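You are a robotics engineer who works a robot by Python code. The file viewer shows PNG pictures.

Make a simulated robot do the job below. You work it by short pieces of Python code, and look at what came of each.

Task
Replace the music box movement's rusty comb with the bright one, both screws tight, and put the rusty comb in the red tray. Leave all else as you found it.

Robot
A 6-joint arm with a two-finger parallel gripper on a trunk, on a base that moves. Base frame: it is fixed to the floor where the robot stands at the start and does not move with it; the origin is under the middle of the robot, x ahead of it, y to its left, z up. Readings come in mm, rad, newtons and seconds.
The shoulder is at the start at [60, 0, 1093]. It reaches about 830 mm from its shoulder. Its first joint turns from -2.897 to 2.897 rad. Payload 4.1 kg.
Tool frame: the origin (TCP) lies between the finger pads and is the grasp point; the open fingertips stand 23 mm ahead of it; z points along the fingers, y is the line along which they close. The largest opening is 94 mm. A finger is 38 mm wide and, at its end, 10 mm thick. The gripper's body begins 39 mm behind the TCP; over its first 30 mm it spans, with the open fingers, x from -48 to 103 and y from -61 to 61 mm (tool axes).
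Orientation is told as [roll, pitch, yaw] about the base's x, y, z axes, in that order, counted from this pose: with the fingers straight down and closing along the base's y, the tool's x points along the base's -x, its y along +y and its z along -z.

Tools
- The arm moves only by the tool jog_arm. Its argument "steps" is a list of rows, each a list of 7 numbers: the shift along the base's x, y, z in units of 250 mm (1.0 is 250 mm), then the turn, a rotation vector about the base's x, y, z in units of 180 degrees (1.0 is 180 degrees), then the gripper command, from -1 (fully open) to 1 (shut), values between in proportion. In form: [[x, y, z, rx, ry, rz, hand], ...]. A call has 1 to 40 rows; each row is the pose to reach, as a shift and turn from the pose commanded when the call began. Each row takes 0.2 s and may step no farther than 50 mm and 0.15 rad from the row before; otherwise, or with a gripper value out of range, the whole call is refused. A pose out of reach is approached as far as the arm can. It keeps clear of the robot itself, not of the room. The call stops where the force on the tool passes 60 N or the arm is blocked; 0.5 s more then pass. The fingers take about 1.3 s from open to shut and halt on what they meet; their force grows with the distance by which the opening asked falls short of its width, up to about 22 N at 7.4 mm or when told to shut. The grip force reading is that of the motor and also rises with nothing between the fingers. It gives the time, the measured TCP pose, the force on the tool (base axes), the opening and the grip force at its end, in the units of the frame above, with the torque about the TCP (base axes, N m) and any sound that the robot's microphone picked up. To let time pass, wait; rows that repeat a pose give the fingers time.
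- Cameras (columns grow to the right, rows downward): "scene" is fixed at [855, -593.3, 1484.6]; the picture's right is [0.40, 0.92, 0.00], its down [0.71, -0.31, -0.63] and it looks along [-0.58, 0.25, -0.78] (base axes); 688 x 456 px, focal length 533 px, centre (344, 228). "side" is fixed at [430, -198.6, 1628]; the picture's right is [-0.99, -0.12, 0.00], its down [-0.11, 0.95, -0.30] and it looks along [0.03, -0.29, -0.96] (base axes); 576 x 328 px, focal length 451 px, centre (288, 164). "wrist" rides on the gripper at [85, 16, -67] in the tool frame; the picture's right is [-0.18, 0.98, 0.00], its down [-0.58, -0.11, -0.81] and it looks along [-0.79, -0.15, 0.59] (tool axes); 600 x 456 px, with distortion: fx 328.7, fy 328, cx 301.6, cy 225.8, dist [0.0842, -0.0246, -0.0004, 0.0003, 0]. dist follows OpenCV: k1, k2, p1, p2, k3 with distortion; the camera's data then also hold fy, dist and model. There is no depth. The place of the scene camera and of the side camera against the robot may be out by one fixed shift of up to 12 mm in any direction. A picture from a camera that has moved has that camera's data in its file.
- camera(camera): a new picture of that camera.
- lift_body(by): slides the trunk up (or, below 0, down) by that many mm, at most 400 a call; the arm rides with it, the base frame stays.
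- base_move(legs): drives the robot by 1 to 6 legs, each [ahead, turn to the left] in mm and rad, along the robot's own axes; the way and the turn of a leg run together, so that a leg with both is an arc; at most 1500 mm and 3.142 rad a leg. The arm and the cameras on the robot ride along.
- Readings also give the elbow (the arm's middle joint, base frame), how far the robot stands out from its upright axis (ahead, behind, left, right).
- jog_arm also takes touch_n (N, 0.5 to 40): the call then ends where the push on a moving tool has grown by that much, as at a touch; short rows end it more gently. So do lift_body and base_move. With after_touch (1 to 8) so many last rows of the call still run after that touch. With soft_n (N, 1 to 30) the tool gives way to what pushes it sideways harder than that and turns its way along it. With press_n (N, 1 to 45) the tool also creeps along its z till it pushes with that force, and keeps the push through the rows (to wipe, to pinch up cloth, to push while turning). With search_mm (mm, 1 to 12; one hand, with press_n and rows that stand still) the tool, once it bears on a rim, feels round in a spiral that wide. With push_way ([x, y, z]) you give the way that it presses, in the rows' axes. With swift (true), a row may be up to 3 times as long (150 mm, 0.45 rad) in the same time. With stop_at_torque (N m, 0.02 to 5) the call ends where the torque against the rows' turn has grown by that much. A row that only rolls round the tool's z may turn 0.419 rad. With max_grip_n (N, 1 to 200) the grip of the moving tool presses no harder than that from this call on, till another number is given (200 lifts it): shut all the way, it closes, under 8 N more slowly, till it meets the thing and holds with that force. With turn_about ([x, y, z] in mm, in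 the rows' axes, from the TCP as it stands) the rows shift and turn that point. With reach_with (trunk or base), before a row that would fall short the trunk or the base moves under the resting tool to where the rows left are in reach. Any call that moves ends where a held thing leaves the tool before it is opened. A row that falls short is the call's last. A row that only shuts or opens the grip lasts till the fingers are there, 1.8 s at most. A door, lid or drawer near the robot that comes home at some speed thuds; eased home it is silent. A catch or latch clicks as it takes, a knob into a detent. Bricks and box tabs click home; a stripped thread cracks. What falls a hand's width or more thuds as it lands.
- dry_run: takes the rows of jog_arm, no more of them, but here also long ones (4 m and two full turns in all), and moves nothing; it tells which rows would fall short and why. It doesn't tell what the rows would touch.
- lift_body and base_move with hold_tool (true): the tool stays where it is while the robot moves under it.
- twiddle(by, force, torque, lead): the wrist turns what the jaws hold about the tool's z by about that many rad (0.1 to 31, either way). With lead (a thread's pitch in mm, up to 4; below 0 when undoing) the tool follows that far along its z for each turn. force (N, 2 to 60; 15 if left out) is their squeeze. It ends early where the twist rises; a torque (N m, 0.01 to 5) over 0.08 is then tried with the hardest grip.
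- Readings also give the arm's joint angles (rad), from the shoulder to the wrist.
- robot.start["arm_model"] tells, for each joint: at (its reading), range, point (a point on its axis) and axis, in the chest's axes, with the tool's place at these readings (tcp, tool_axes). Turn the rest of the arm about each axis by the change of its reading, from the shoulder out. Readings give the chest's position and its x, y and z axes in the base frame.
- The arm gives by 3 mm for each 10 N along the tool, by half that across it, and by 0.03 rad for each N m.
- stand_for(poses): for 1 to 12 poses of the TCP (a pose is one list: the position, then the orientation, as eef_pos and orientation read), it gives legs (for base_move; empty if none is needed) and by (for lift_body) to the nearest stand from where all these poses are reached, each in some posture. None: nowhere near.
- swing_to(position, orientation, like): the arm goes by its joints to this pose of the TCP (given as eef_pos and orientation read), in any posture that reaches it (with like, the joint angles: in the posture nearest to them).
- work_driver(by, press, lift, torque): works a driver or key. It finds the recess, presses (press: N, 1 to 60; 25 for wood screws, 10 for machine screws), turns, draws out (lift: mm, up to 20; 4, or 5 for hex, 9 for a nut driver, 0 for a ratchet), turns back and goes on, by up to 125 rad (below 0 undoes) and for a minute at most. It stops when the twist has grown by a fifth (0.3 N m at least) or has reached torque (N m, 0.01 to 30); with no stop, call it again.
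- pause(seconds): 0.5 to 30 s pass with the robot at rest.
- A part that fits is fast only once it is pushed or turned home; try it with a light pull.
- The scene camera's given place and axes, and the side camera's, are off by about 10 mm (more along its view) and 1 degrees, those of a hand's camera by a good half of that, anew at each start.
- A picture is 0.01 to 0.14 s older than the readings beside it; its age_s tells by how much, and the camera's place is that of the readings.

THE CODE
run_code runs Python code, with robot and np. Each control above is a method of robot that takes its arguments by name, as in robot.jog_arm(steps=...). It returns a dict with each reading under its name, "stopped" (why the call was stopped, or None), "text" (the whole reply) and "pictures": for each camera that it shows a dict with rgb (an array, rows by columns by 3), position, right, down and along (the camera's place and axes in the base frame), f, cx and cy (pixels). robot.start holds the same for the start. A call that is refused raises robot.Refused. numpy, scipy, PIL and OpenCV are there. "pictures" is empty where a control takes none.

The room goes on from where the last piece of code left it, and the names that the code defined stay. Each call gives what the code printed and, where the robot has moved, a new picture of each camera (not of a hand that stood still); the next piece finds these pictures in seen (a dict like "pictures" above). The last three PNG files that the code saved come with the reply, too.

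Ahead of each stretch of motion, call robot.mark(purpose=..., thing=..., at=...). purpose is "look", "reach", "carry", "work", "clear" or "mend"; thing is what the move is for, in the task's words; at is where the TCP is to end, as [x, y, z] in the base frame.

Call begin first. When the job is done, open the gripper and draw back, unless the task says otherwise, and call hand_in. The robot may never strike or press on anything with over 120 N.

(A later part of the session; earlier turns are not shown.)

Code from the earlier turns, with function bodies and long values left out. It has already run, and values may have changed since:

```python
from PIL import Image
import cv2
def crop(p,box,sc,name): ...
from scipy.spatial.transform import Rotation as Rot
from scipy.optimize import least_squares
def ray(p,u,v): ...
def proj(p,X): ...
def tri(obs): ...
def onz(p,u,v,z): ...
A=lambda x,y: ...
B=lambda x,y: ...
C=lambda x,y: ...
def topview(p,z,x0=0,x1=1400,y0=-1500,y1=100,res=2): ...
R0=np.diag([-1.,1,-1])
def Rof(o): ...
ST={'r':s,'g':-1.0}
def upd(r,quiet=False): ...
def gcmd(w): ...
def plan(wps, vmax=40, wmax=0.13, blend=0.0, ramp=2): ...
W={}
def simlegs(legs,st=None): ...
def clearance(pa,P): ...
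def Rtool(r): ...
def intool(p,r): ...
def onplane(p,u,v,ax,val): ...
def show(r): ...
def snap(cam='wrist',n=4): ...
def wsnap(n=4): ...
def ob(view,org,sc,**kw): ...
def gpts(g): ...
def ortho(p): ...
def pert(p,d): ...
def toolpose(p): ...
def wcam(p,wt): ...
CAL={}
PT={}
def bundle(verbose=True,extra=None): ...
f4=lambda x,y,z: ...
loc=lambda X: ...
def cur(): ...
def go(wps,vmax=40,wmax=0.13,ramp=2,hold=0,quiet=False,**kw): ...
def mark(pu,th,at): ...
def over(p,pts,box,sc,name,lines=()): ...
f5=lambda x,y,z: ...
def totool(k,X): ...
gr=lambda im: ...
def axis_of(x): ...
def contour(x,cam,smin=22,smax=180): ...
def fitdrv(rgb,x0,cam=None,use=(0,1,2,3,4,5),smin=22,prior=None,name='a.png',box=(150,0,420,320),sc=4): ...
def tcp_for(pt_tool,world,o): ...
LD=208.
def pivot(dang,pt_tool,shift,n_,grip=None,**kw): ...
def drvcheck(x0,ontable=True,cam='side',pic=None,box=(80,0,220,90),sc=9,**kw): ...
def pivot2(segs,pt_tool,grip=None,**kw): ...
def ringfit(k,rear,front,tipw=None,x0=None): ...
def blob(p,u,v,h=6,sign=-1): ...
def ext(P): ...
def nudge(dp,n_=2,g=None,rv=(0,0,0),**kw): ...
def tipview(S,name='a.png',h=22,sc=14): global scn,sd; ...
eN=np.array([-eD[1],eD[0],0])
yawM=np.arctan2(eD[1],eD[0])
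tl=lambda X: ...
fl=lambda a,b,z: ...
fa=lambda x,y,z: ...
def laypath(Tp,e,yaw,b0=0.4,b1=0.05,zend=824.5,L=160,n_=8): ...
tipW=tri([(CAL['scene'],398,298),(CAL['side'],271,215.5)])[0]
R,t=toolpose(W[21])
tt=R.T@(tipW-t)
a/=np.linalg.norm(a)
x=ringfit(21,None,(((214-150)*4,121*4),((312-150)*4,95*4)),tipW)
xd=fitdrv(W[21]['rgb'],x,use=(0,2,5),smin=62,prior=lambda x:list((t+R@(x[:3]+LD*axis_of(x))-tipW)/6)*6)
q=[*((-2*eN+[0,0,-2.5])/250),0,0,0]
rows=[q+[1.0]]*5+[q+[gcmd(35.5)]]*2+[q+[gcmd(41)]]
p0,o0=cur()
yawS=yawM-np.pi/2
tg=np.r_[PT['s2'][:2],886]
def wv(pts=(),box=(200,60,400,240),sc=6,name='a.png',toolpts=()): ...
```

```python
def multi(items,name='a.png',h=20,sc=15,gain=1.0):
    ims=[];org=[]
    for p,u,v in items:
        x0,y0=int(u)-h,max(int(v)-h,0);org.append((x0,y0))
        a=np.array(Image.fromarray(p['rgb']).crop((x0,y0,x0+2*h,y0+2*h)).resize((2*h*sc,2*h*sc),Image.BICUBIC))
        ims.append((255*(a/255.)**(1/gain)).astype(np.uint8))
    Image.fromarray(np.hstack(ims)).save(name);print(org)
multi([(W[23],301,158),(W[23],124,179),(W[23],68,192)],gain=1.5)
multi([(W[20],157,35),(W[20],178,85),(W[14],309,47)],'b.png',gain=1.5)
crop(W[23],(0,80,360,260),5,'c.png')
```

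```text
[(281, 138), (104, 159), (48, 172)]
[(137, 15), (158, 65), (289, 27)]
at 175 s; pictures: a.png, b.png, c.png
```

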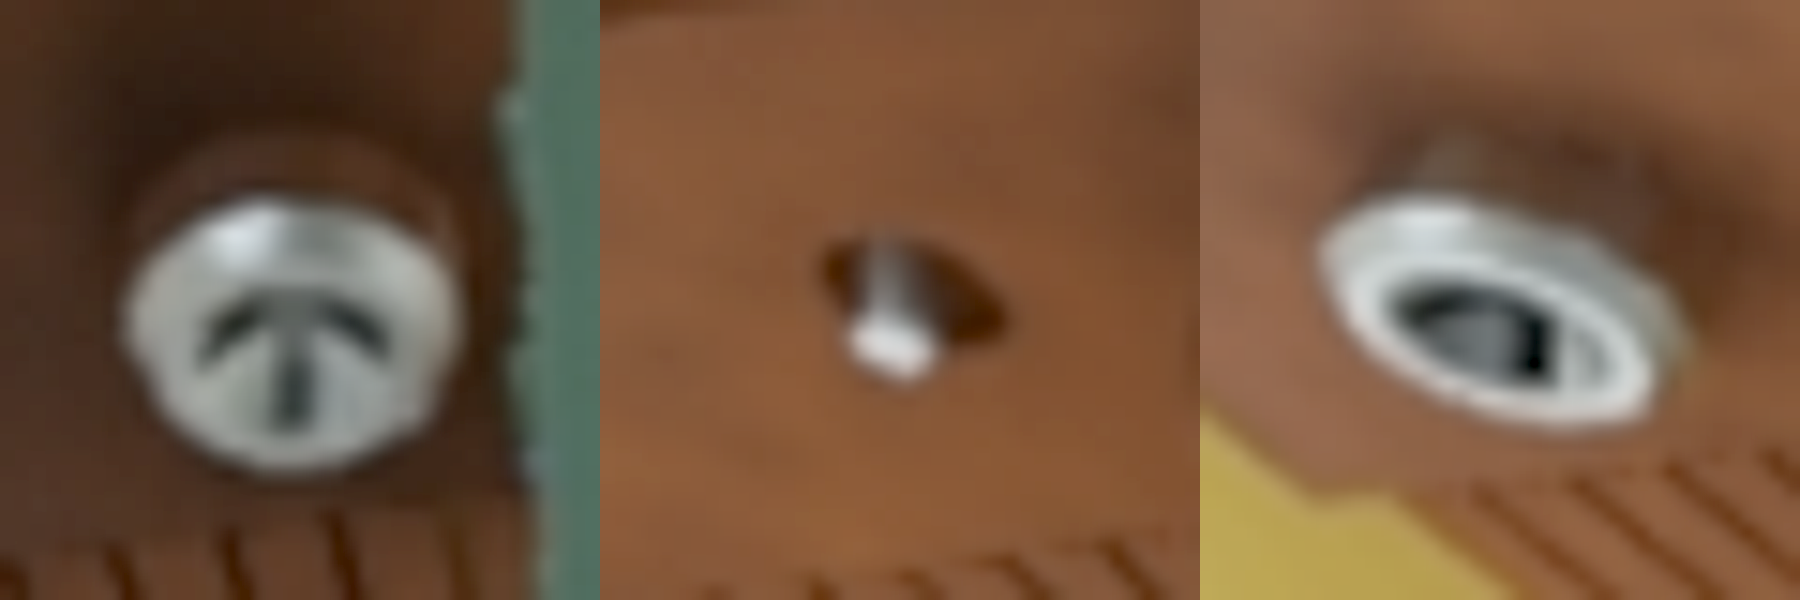

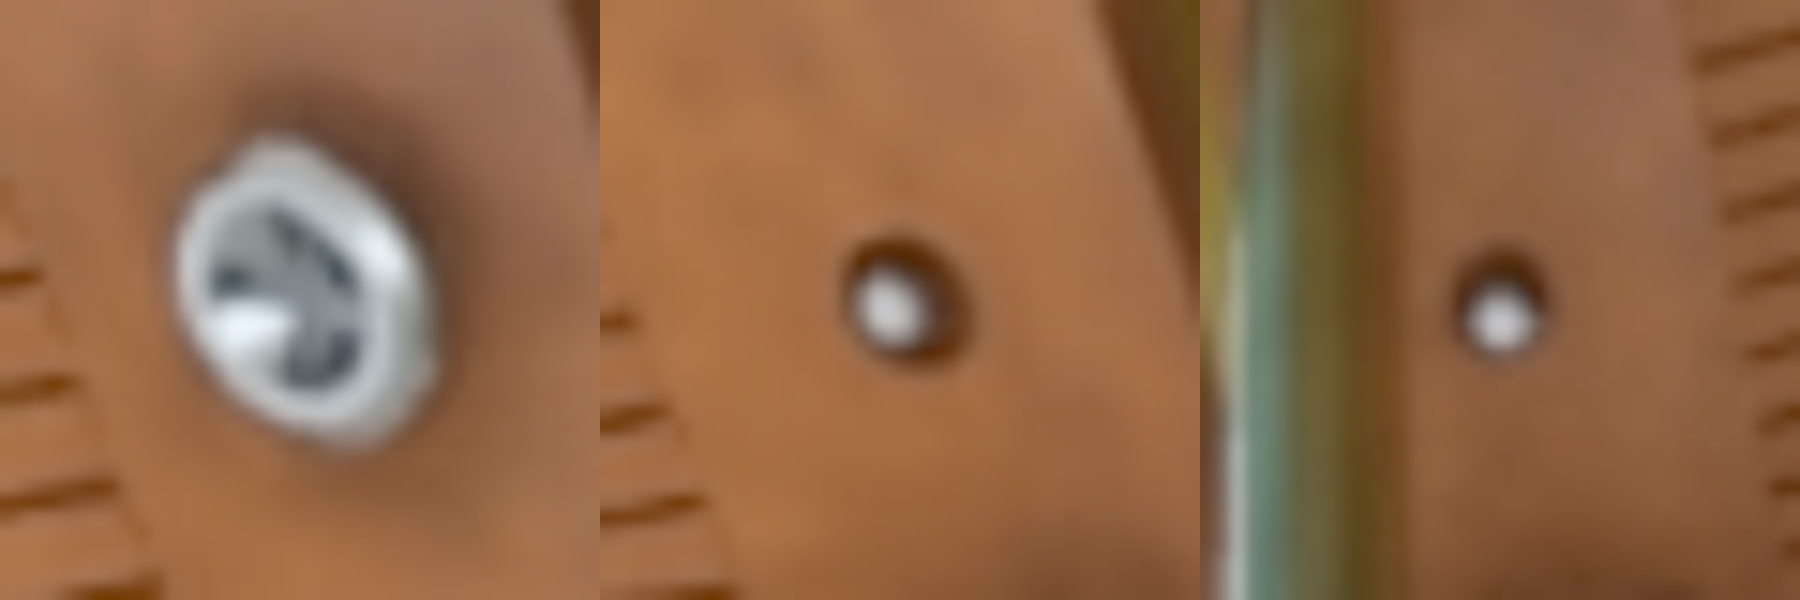

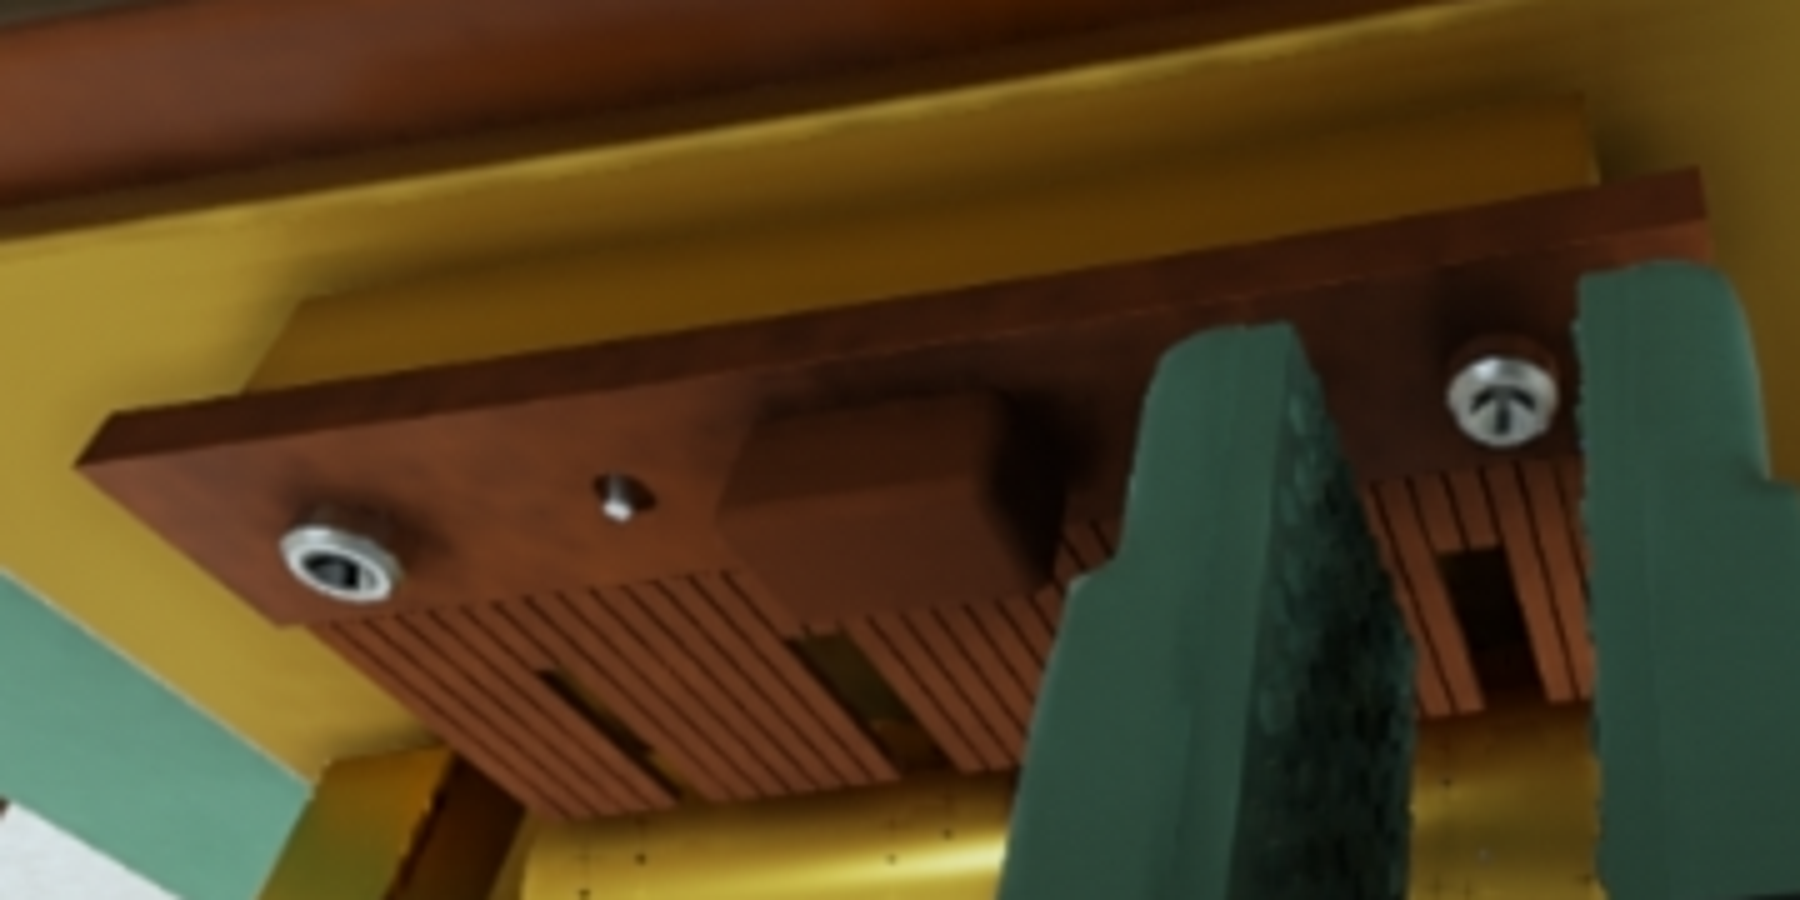

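```python
ob(23,(281,138),15,u2=(292,365));ob(23,(104,159),15,p1=(314,293),q1=(292,348));ob(23,(48,172),15,u1=(297,335))
ob(20,(137,15),15,u1=(282,295));ob(20,(158,65),15,p1=(308,303),q1=(289,310));ob(14,(289,27),15,p2=(300,305),q2=(300,323))
ob(23,(100,0),4,brass3=(1499,178))
ob(23,(0,80),5,rc1=(73,466),rc2=(1708,218))
ob(20,(0,0),1,h3=blob(W[20],374,70,7),h4=blob(W[20],376,111,8))
ob('scene',(250,220),6,rc2=(725,888));ob('side',(180,80),7,rc1=(769,705),rc2=(273,499))
ob('scene',(334,272),20,u1=(326,306));ob('scene',(345,340),20,u2=(322,300))
def ext(P): return [(P['t13'][2]-799)/1.5,(P['s1'][2]-P['s2'][2])/.2,(P['h1'][2]-P['h4'][2])/.3,(P['u1'][2]-P['u2'][2])/.2,*((P['q1']-P['p1'])[:2]/.2),
   (P['p1'][2]-P['p2'][2])/.1,(P['p1'][2]-P['rc1'][2])/.2,(P['p1'][2]-P['rc2'][2])/.2,(P['u1']-P['p1'])@eN/.2,(P['u2']-P['p2'])@eN/.2]
bundle(['s1','s2','u1','u2','p1','p2','q1','rc1','rc2','h1','h2','h3','h4','brass3'],ext)
for k in('u2','u1','p2','p1','q1','rc2'): print(k,totool(23,PT[k]),tl(PT[k]))
```

```text
cost 35.05309704923067 wrist [3.24 1.58 0.01] [-0.32  0.2   0.01] scene [ 0.48 -1.17 -6.93] [1.14 0.42 0.69] side [  4.89  -0.6  -15.34] [ 0.17 -0.56  0.51] g [ 24.64 -47.72  39.4   21.61  46.6   17.61  22.26]
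 view 0 [-0.2   0.15  0.37] [-0.09 -0.01 -0.08]
 view 1 [-1.4  -1.71 -1.31] [-0.25 -0.    0.06]
 view 2 [ 0.16  0.54 -0.77] [0.03 0.17 0.1 ]
 view 4 [-0.21  0.16  1.07] [-0.02  0.03 -0.04]
 view 5 [-0.64 -0.36 -0.51] [ 0.01 -0.01  0.08]
 view 6 [ 0.37 -0.68 -0.51] [-0.02 -0.01  0.  ]
 view 8 [-0.15  0.83 -0.1 ] [ 0.03  0.   -0.02]
 view 13 [ 0.42 -0.05  0.2 ] [ 0.05  0.   -0.03]
 view 14 [ 0.17 -0.85 -0.3 ] [-0.06 -0.02  0.04]
 view 20 [0.38 0.42 0.36] [ 0.02 -0.02 -0.01]
 view 23 [-0.16  0.69 -0.12] [ 0.03  0.01 -0.02]
grip res [ 0.11 -0.17 -0.02 -0.02 -0.02 -0.12  0.1   0.29 -2.2  -0.56 -1.29 -0.17  0.61 -0.19 -0.6  -1.36 -1.86  1.08 -2.02  3.77]
s1 [ 479.26 -416.76  851.12] maxres 0.4
s2 [ 579.03 -444.7   851.13] maxres 0.2
h1 [ 471.93 -296.15  824.45] maxres 0.1
h2 [ 496.01 -303.14  824.46] maxres 0.0
h3 [ 547.6  -318.16  824.21] maxres 0.2
h4 [ 571.4  -325.27  824.41] maxres 0.1
brass3 [ 649.62 -446.34  825.52] maxres 0.3
p1 [ 503.42 -423.75  848.6 ] maxres 0.4
p2 [ 554.95 -438.05  848.6 ] maxres 0.3
u2 [ 578.83 -444.8   853.86] maxres 0.4
q1 [ 503.44 -423.7   850.87] maxres 0.2
u1 [ 479.41 -417.07  853.82] maxres 0.1
rc1 [ 465.52 -401.97  848.56] maxres 0.2
rc2 [ 598.87 -439.09  848.53] maxres 0.6
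u2 [-1.59  1.3  32.16] [ 677.7  -271.33  853.86]
u1 [  -1.98 -101.91   32.03] [ 574.49 -271.57  853.82]
p2 [ -1.58 -23.53  37.38] [ 652.88 -271.3   848.6 ]
p1 [ -1.85 -77.    37.29] [ 599.4 -271.5  848.6]
q1 [ -1.81 -76.99  35.02] [ 599.41 -271.44  850.87]
rc2 [ 9.39 19.02 37.48] [ 695.44 -260.4   848.53]
at 175 s; pictures: none, as the robot has not moved
```

```python
R,t=toolpose(W[23]);dp=R@(totool(23,PT['u2'])-[0,0,20.6]);print(dp)
r=nudge(dp,3);wsnap()
def pnp(k,obs,sig=.4,rs=.0015):
    # refine the pose of wrist view k from known points
    c0=wcam(W[k],CAL['wt']);X=np.array([PT[n_] if isinstance(n_,str) else n_ for n_,_ in obs]);uv=np.array([u for _,u in obs])
    so=least_squares(lambda x:np.r_[((np.atleast_2d(proj(pert(c0,x),X))-uv)/sig).ravel(),x/[1.2,1.2,1.2,rs,rs,rs]],np.zeros(6),x_scale=[1,1,1,.002,.002,.002])
    CAL[k]=pert(c0,so.x);print('pnp',so.x[:3],np.degrees(so.x[3:]),'res',so.fun[:-6]*sig)
def track(k0,k1,X,h=14,srch=12,nrm=(0,0,1)):
    # find world point X of view k0 in view k1, by warping its level patch
    c0=CAL[k0];c1=wcam(W[k1],CAL['wt']);X=np.array(X,float);u1=proj(c1,X);up=4
    Q=X+np.array([[5,5,0],[5,-5,0],[-5,-5,0],[-5,5,0]])
    def patch(k,c,hh):
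        H=cv2.getPerspectiveTransform(((proj(c1,Q)-u1+hh)*up-.5).astype(np.float32),(proj(c,Q)-.5).astype(np.float32))
        return cv2.warpPerspective(W[k]['rgb'],H,(2*hh*up,2*hh*up),flags=cv2.INTER_CUBIC|cv2.WARP_INVERSE_MAP)
    m=cv2.matchTemplate(patch(k1,c1,h+srch),patch(k0,c0,h),cv2.TM_CCOEFF_NORMED);_,mx,_,l=cv2.minMaxLoc(m)
    return u1+np.array(l)/up-srch,mx
k=max(W);obs=[]
for n_ in('u1','u2','q1','rc1','brass3'):
    uv,sc_=track(23,k,PT[n_],h=9);print(n_,uv,round(sc_,2))
    if sc_>.75: obs.append((n_,uv))
pnp(k,obs);print([totool(k,PT[n_]) for n_ in('u2','q1','p2')])
```

```text
[  0.83  -1.94 -11.55]
t 175.5 pos [579.5, -444.3, 874.2] ori [0.001, -0.006, -1.842] F [1.1, 0.9, 0.5] M [0.02, 0.02, 0.01] w 18.5 gf 0.0 stop None
   q [0.52, 0.613, 0.0, 2.037, 0.007, 0.489, -0.534] base [883.8, -110.6, -1.85] trunk [-523.0, 67.0]
   >> joints allow a turn about the tool's z of: [3.491, -2.443]
W 24
u1 [ 48.34 214.5 ] 0.98
u2 [296.36 183.08] 0.78
q1 [108.19 201.51] 0.97
rc1 [-23.99 181.18] 0.0
brass3 [482.77  58.87] 0.99
pnp [-0.15  0.45  0.53] [-0.    0.04 -0.03] res [-0.04  0.1   0.19 -0.51 -0.15  0.18 -0.01  0.23]
[array([-0.09,  0.03, 19.69]), array([ -0.04, -78.27,  22.54]), array([  0.02, -24.8 ,  24.9 ])]
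at 176 s; pictures: scene, wrist, side
```

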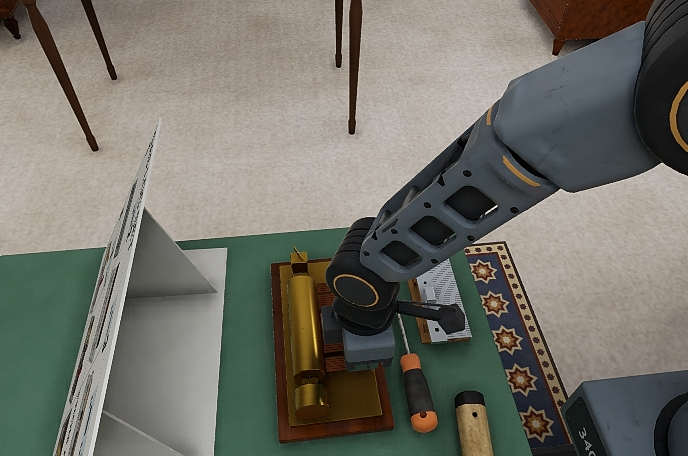

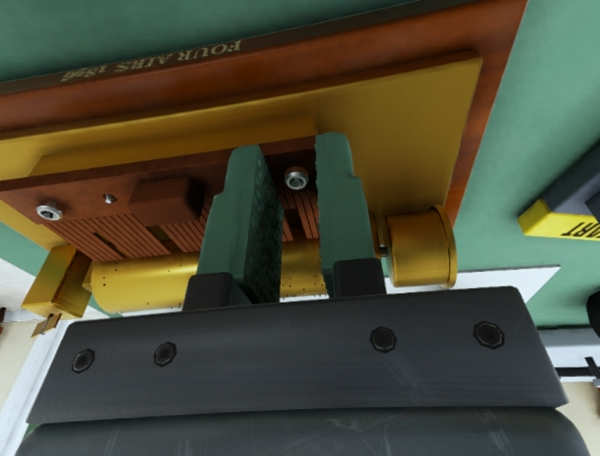

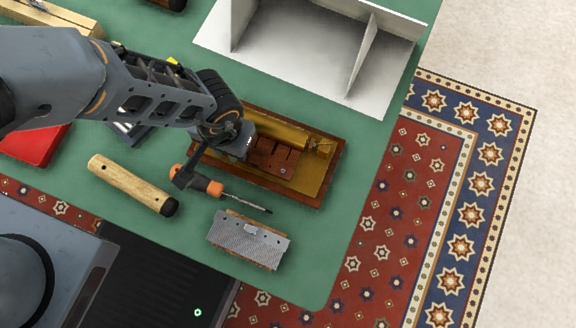

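```python
mark('work','screw',cur()[0]+[0,0,5])
r=upd(robot.twiddle(by=-12.6,force=15,lead=-0.8))
wsnap();wv(box=(200,100,400,260),sc=6)
```

```text
t 206.0 pos [578.9, -445.1, 878.0] ori [-0.003, -0.013, -1.786] F [0.2, -0.9, 0.1] M [0.0, 0.01, 0.03] w 14.9 gf 0.0 stop None
   q [0.524, 0.599, 0.0, 2.046, 0.012, 0.483, -0.599] base [883.8, -110.6, -1.85] trunk [-523.0, 67.0]
   >> mean force: [1.28, -0.55, -1.38] | fingers rolled: -12.601 | strokes: 6
W 25
cam-tool [ 577.5  -443.44  876.42] [-0.0006, -0.0152, -1.7874]
at 206 s; pictures: scene, wrist, side, a.png
```

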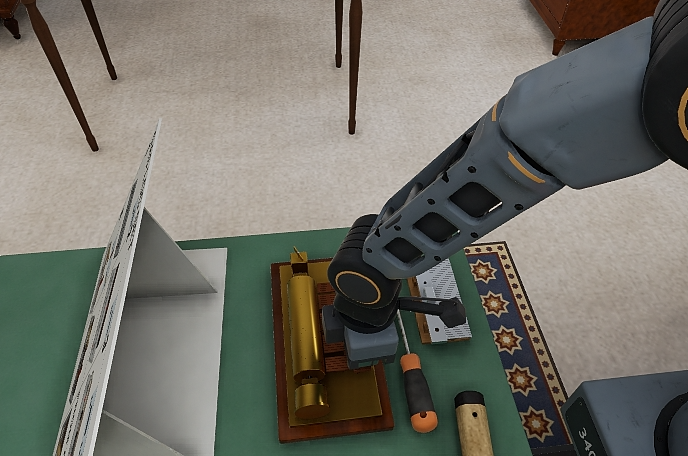

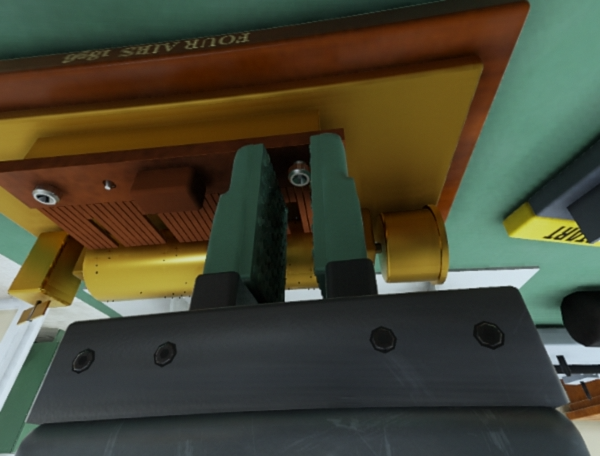

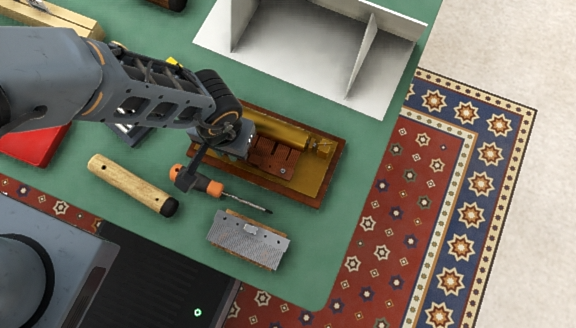

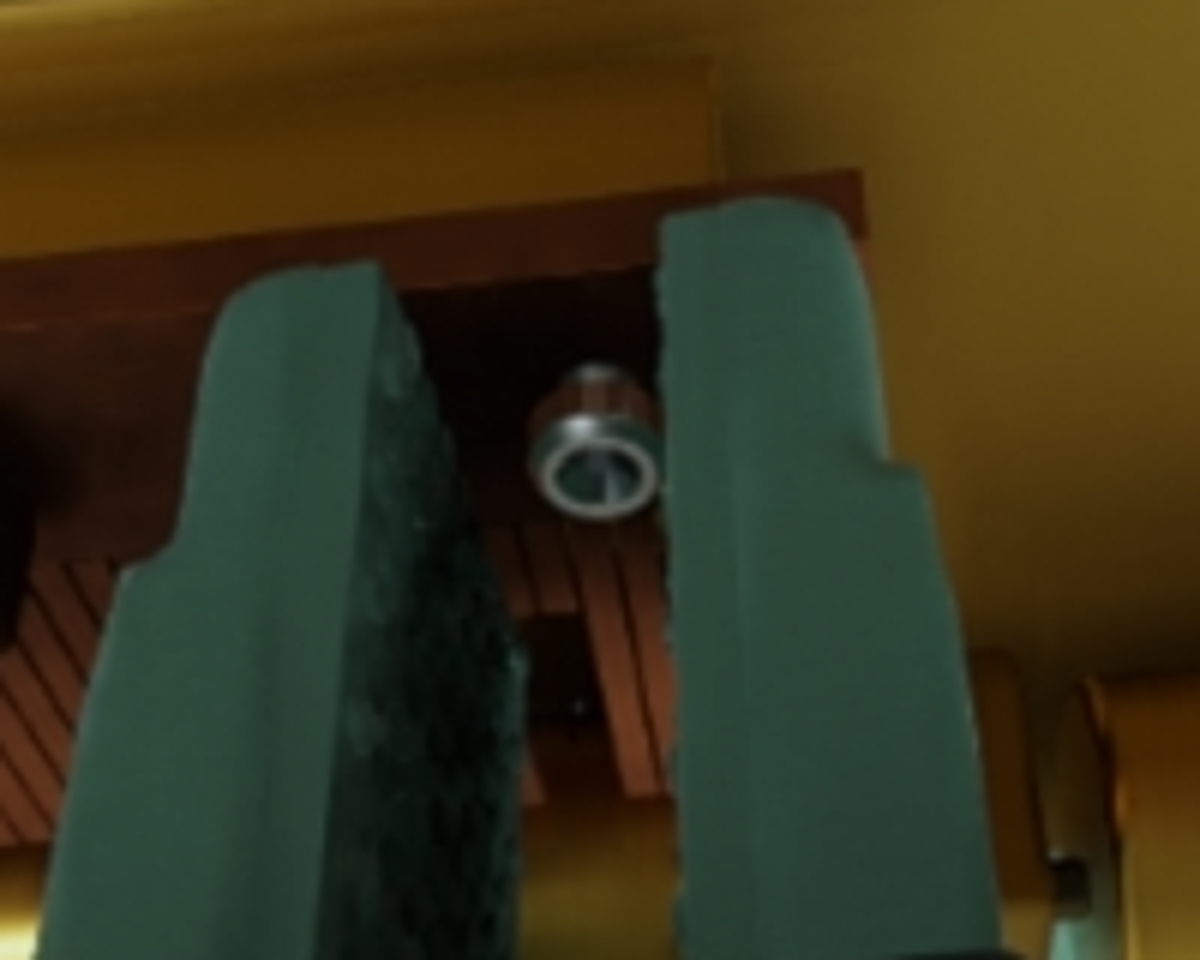

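```python
def locate(refs,k=None,thr=.8,h=9):
    k=max(W) if k is None else k;obs=[]
    for k0,n_ in refs:
        X=PT[n_];u=proj(wcam(W[k],CAL['wt']),X)
        if not(8<u[0]<592 and 8<u[1]<300): continue
        uv,sc_=track(k0,k,X,h=h);print(n_,uv,round(sc_,2),end='; ')
        if sc_>thr: obs.append((n_,uv))
    pnp(k,obs);return k
def height_on_axis(k,X,uv):
    o,d=ray(CAL[k],*uv);l=((X[:2]-o[:2])@d[:2])/(d[:2]@d[:2]);return o+l*d
k=locate([(23,n_) for n_ in('u1','q1','brass3')])
H=height_on_axis(k,PT['u2'],(200+598/6,100+478/6));print(H,H-PT['u2'],totool(k,H),totool(k,PT['p2']))
```

```text
u1 [ 44.49 198.5 ] 0.97; q1 [107.54 187.96] 0.98; brass3 [483.77  64.89] 0.99; pnp [ 0.26 -0.24  0.54] [0.01 0.04 0.06] res [ 0.04  0.18  0.01  0.03 -0.04 -0.16]
[ 578.72 -444.76  855.58] [-0.11  0.05  1.72] [-0.5   1.14 21.4 ] [  1.07 -23.51  28.39]
at 206 s; pictures: none, as the robot has not moved
```

```python
def level_rv():
    R,t=toolpose(W[max(W)]);z=(R[:,2]+Rtool(ST['r'])[:,2])/2;return np.cross(z,[0,0,-1.])
def centre(k,X,zt,xy=(0,0),n_=2,lev=True,**kw):
    R,t=toolpose(W[k]);rv=level_rv() if lev else np.zeros(3)
    dp=R@totool(k,X)-Rot.from_rotvec(rv).as_matrix()@R@np.array([*xy,zt]);print('dp',dp,'rv',rv.round(4).tolist())
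    return nudge(dp,n_,rv=rv,**kw)
centre(k,H,18.6)
r=upd(robot.twiddle(by=-22,force=15,lead=-0.8))
wsnap();wv(box=(200,100,400,260),sc=6)
```

```text
dp [ 0.91 -1.02 -2.79] rv [0.0134, -0.0048, 0.0]
t 206.7 pos [579.1, -445.4, 873.3] ori [0.0, 0.0, -1.786] F [-1.0, 0.2, 0.2] M [-0.02, 0.01, 0.04] w 17.8 gf 0.0 stop None
   q [0.518, 0.611, 0.0, 2.037, 0.0, 0.492, -0.583] base [883.8, -110.6, -1.85] trunk [-523.0, 67.0]
   >> joints allow a turn about the tool's z of: [3.491, -2.443]
t 232.2 pos [577.8, -445.3, 880.8] ori [0.002, -0.003, 0.322] F [0.3, -0.5, -0.5] M [0.0, 0.05, 0.01] w 8.1 gf 16.3 stop it has come off its thread and is still held
   q [0.522, 0.597, 0.0, 2.033, 0.0, 0.515, -2.695] base [883.8, -110.6, -1.85] trunk [-523.0, 67.0]
   >> fingers rolled: -11.519 | strokes: 5 | stopped: it has come off its thread and is still held
W 26
cam-tool [ 579.01 -445.19  880.17] [0.0018, -0.0022, 0.3253]
at 232 s; pictures: scene, wrist, side, a.png
```

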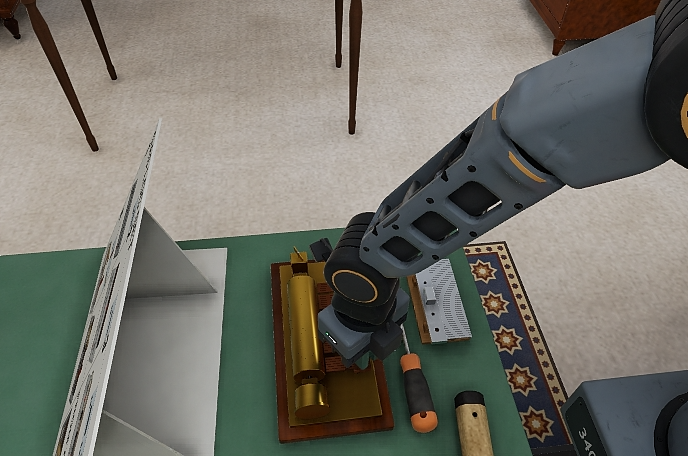

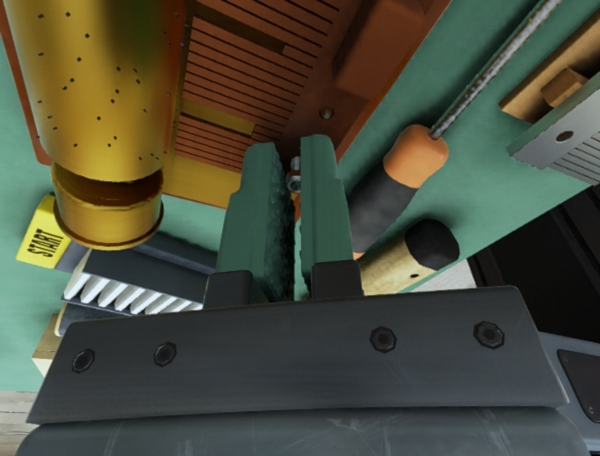

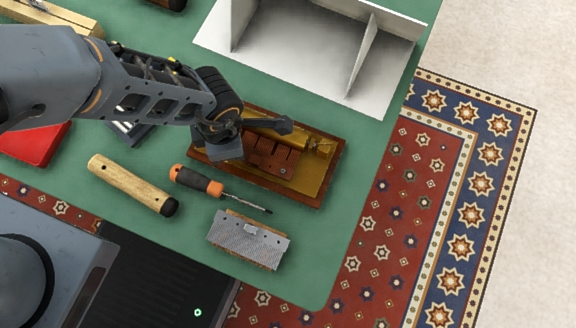

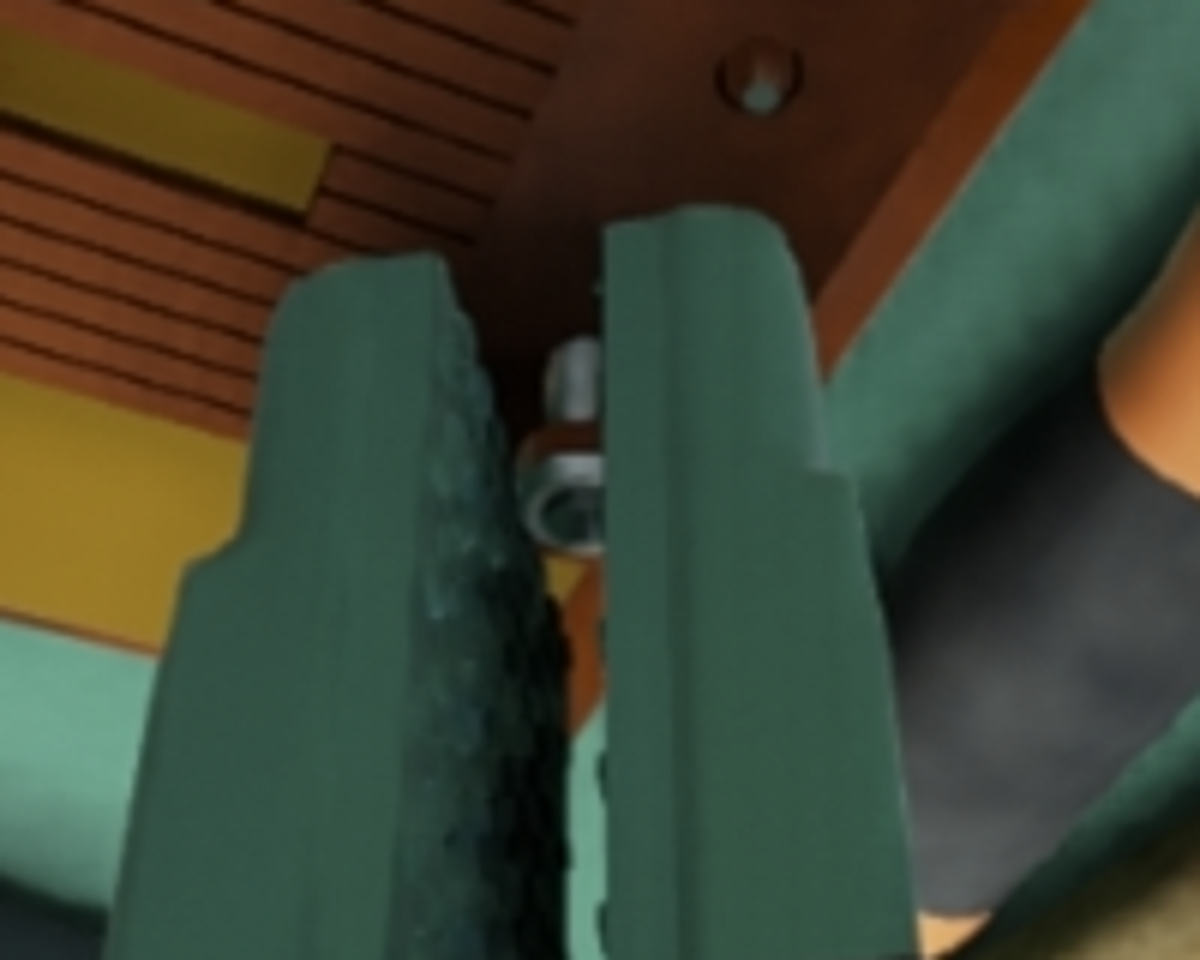

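```python
print('clear box near edge',tl(onz(CAL[1],180+700/8,140+765/8,799)),tl(onz(CAL[1],180+1040/8,140+765/8,799)),'block',tl(PT['b1']),tl(PT['b2']))
ST['yaw']=0.322;ST['g']=1.0;p0,o0=cur();oB=[0,0,yawM]
tg=PT['b1']+[0,0,75]
mark('carry','screw',PT['b1']+[0,0,24])
r=go([(p0+[0,0,14],None,None)],vmax=5,ramp=0);wsnap(2)
wv(box=(240,110,360,210),sc=8,name='b.png')
if r['grip_width']>6:
    r=go([(p0+[0,0,55],None,None),(tg+[-50,5,45],oB,None),(tg,None,None)],vmax=42,ramp=2)
    wsnap();wv([PT['b1'],PT['b2']],box=(150,0,450,240),sc=5)
```

```text
clear box near edge [1403.09 -244.42  799.  ] [1403.09 -100.05  799.  ] block [1279.39 -167.78  811.85] [1263.51 -141.87  811.4 ]
t 233.2 pos [580.0, -445.7, 894.1] ori [0.002, -0.003, 0.322] F [-0.2, 0.3, -0.4] M [-0.02, -0.02, 0.02] w 8.1 gf 15.9 stop None
   q [0.522, 0.56, 0.0, 2.039, 0.0, 0.548, -2.695] base [883.8, -110.6, -1.85] trunk [-523.0, 67.0]
   >> joints allow a turn about the tool's z of: [5.585, -0.175]
W 27
cam-tool [ 579.84 -445.39  893.93] [0.0028, -0.003, 0.3256]
t 237.2 pos [1184.0, -507.7, 889.9] ori [-0.001, -0.002, -0.272] F [0.5, -0.1, 0.4] M [-0.02, 0.06, 0.02] w 8.1 gf 16.1 stop None
   q [-1.03, 0.707, 0.0, 1.772, -0.002, 0.661, -0.548] base [883.8, -110.6, -1.85] trunk [-523.0, 67.0]
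   >> joints allow a turn about the tool's z of: [3.491, -2.443]
W 28
cam-tool [1182.92 -506.62  888.53] [-0.0012, 0.0001, -0.2716]
at 237 s; pictures: scene, wrist, side, b.png, a.png
```

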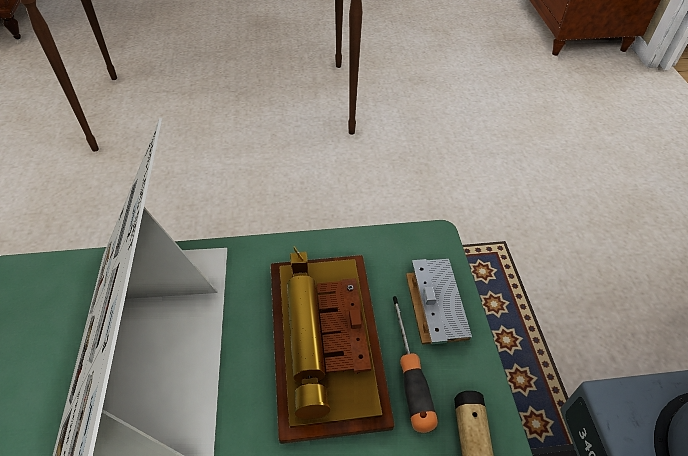

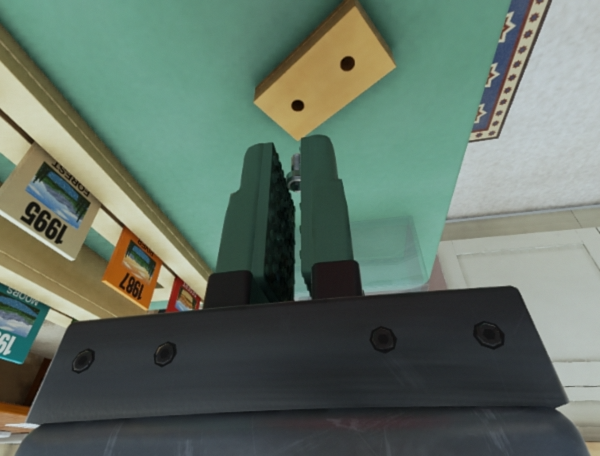

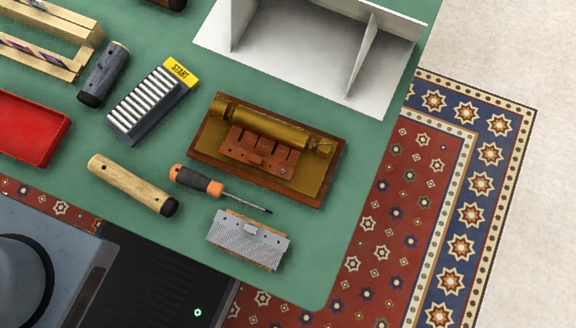

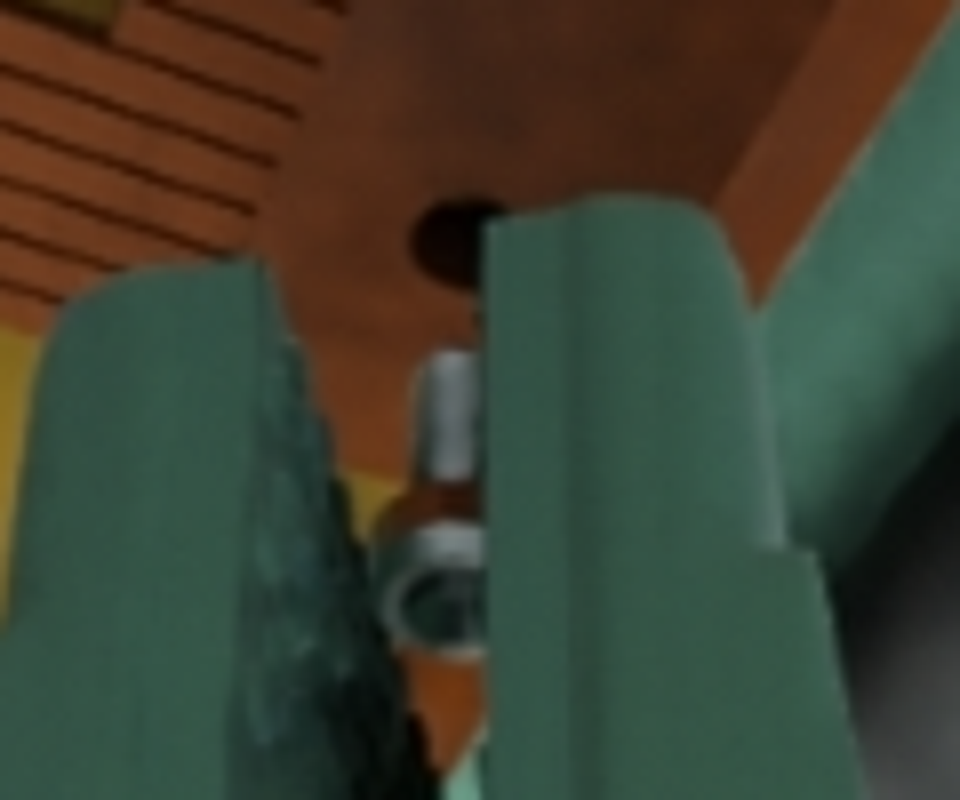

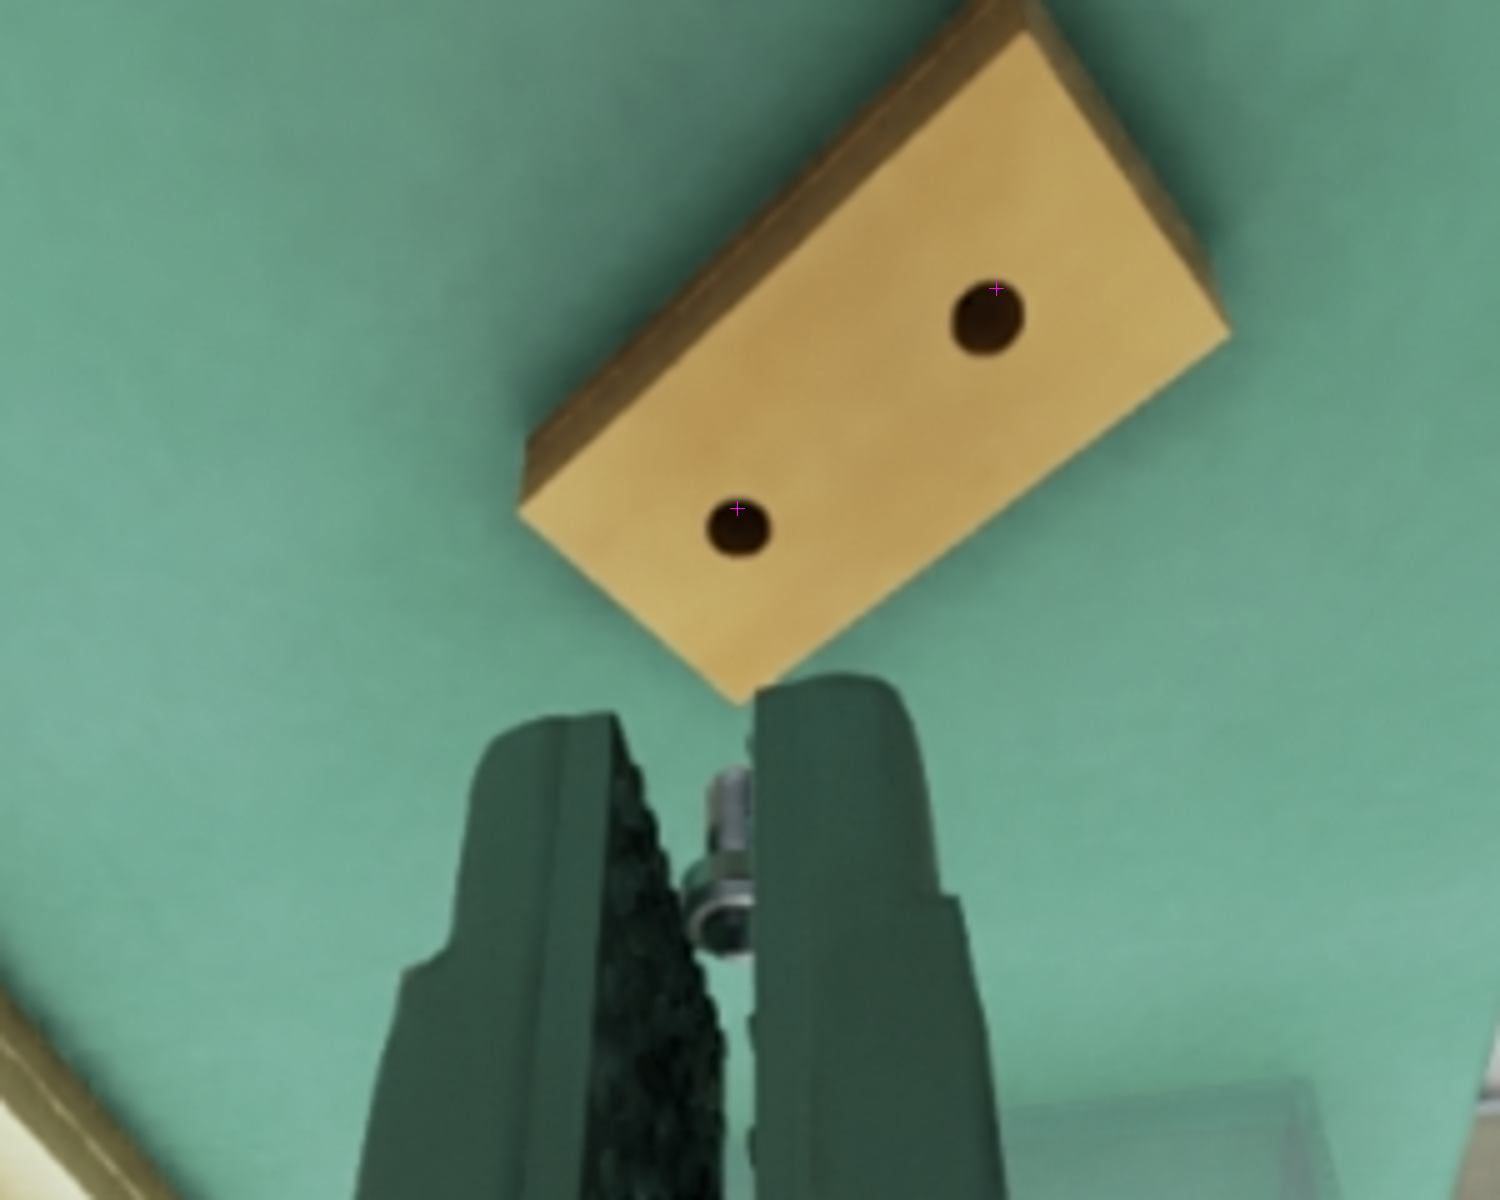

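```python
ob(28,(0,0),1,b1=blob(W[28],297.8,105.5,10),b2=blob(W[28],347.6,63.5,11));ob(28,(150,0),5,bc1=(738,708),bc2=(516,512),bc3=(1026,31))
ob(26,(200,100),6,p2=(760,73),q2=(760,96))
_e0=ext
def ext(P): return _e0(P)+[(P[k][2]-P['b1'][2])/.2 for k in('b2','bc1','bc2','bc3')]+list((P['q2']-P['p2']-P['q1']+P['p1'])/.2)
bundle(['b1','b2','bc1','u2'],ext);wt=CAL['wt']
print('screw axis at W26',totool(26,np.r_[PT['u2'][:2],848.6]))
for x_ in(-1,0,1): print(x_,'top',onplane(wt,297.2,186,0,x_),'tip rim',onplane(wt,297,153.5,0,x_+2.3))
print('hole',totool(28,PT['b1']))
```

```text
cost 38.26502095319337 wrist [ 3.79  1.76 -0.14] [-0.33  0.16  0.05] scene [ 1.16 -1.46 -6.31] [1.15 0.45 0.65] side [  4.98  -0.39 -14.21] [ 0.19 -0.56  0.47] g [ 24.71 -47.77  39.7   21.78  46.95  17.74  22.36]
 view 0 [-0.07  0.34  0.49] [-0.08  0.01 -0.08]
 view 1 [-1.08 -1.61 -1.17] [-0.24 -0.01  0.05]
 view 2 [ 0.42  0.29 -0.57] [0.03 0.15 0.11]
 view 4 [ 0.08 -0.06  0.97] [-0.03  0.02 -0.11]
 view 5 [-0.52 -0.41 -0.47] [ 0.   -0.01  0.07]
 view 6 [ 0.41 -0.67 -0.54] [-0.02 -0.01  0.  ]
 view 8 [-0.11  0.77 -0.11] [ 0.03  0.   -0.01]
 view 13 [ 0.43 -0.07  0.22] [ 0.05  0.   -0.03]
 view 14 [ 0.1  -0.63 -0.2 ] [-0.04 -0.02  0.03]
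 view 20 [0.73 0.47 0.32] [ 0.03 -0.04 -0.01]
 view 23 [-0.17  0.5  -0.11] [ 0.03  0.01 -0.01]
 view 26 [-0.21 -0.14 -0.15] [-0.    0.01 -0.  ]
 view 28 [-0.64  0.41  0.02] [0.   0.01 0.03]
grip res [ 0.14 -0.11 -0.04  0.02 -0.04 -0.15  0.11  0.23 -2.16 -0.44 -1.29 -0.22  1.06  0.12 -0.08 -1.02 -2.74  1.47 -2.68  4.17]
b1 [1187.23 -508.3   811.66] maxres 0.2
b2 [1178.81 -479.66  811.72] maxres 0.3
bc1 [1206.68 -518.25  811.68] maxres 0.5
u2 [ 579.03 -444.67  853.95] maxres 0.4
screw axis at W26 [-0.38  0.5  31.41]
-1 top [-1.    0.13 19.03] tip rim [ 1.3   0.44 34.61]
0 top [ 0.    0.33 18.06] tip rim [ 2.3   0.65 33.44]
1 top [ 1.    0.54 17.1 ] tip rim [ 3.3   0.86 32.27]
hole [-5.36 -0.64 76.87]
at 237 s; pictures: none, as the robot has not moved
```

```python
SX=(-0.3,0.4)
centre(28,PT['b1'],38.5,SX,n_=3);wsnap()
k=locate([(28,n_) for n_ in('b2','bc2','bc3')],h=14);print(totool(k,PT['b1']))
wv(box=(200,40,440,220),sc=6)
```

```text
dp [  4.6   -2.45 -38.37] rv [0.0013, 0.0006, 0.0]
t 238.4 pos [1190.6, -508.8, 850.0] ori [-0.001, -0.002, -0.272] F [0.9, -0.2, -0.5] M [0.0, -0.01, -0.01] w 8.1 gf 16.7 stop None
   q [-1.035, 0.812, 0.0, 1.73, 0.0, 0.597, -0.546] base [883.8, -110.6, -1.85] trunk [-523.0, 67.0]
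   >> joints allow a turn about the tool's z of: [3.491, -2.443]
W 29
b2 [357.   105.62] 0.98; bc2 [243.97 142.46] 0.52; bc3 [367.57  41.  ] 0.86; pnp [-2.34  1.35 -0.44] [ 0.01  0.02 -0.01] res [-0.24  0.13  0.2  -0.17]
[ 0.53 -0.21 37.44]
cam-tool [1190.11 -509.6   849.58] [0.0002, -0.0019, -0.2707]
at 238 s; pictures: scene, wrist, side, a.png
```

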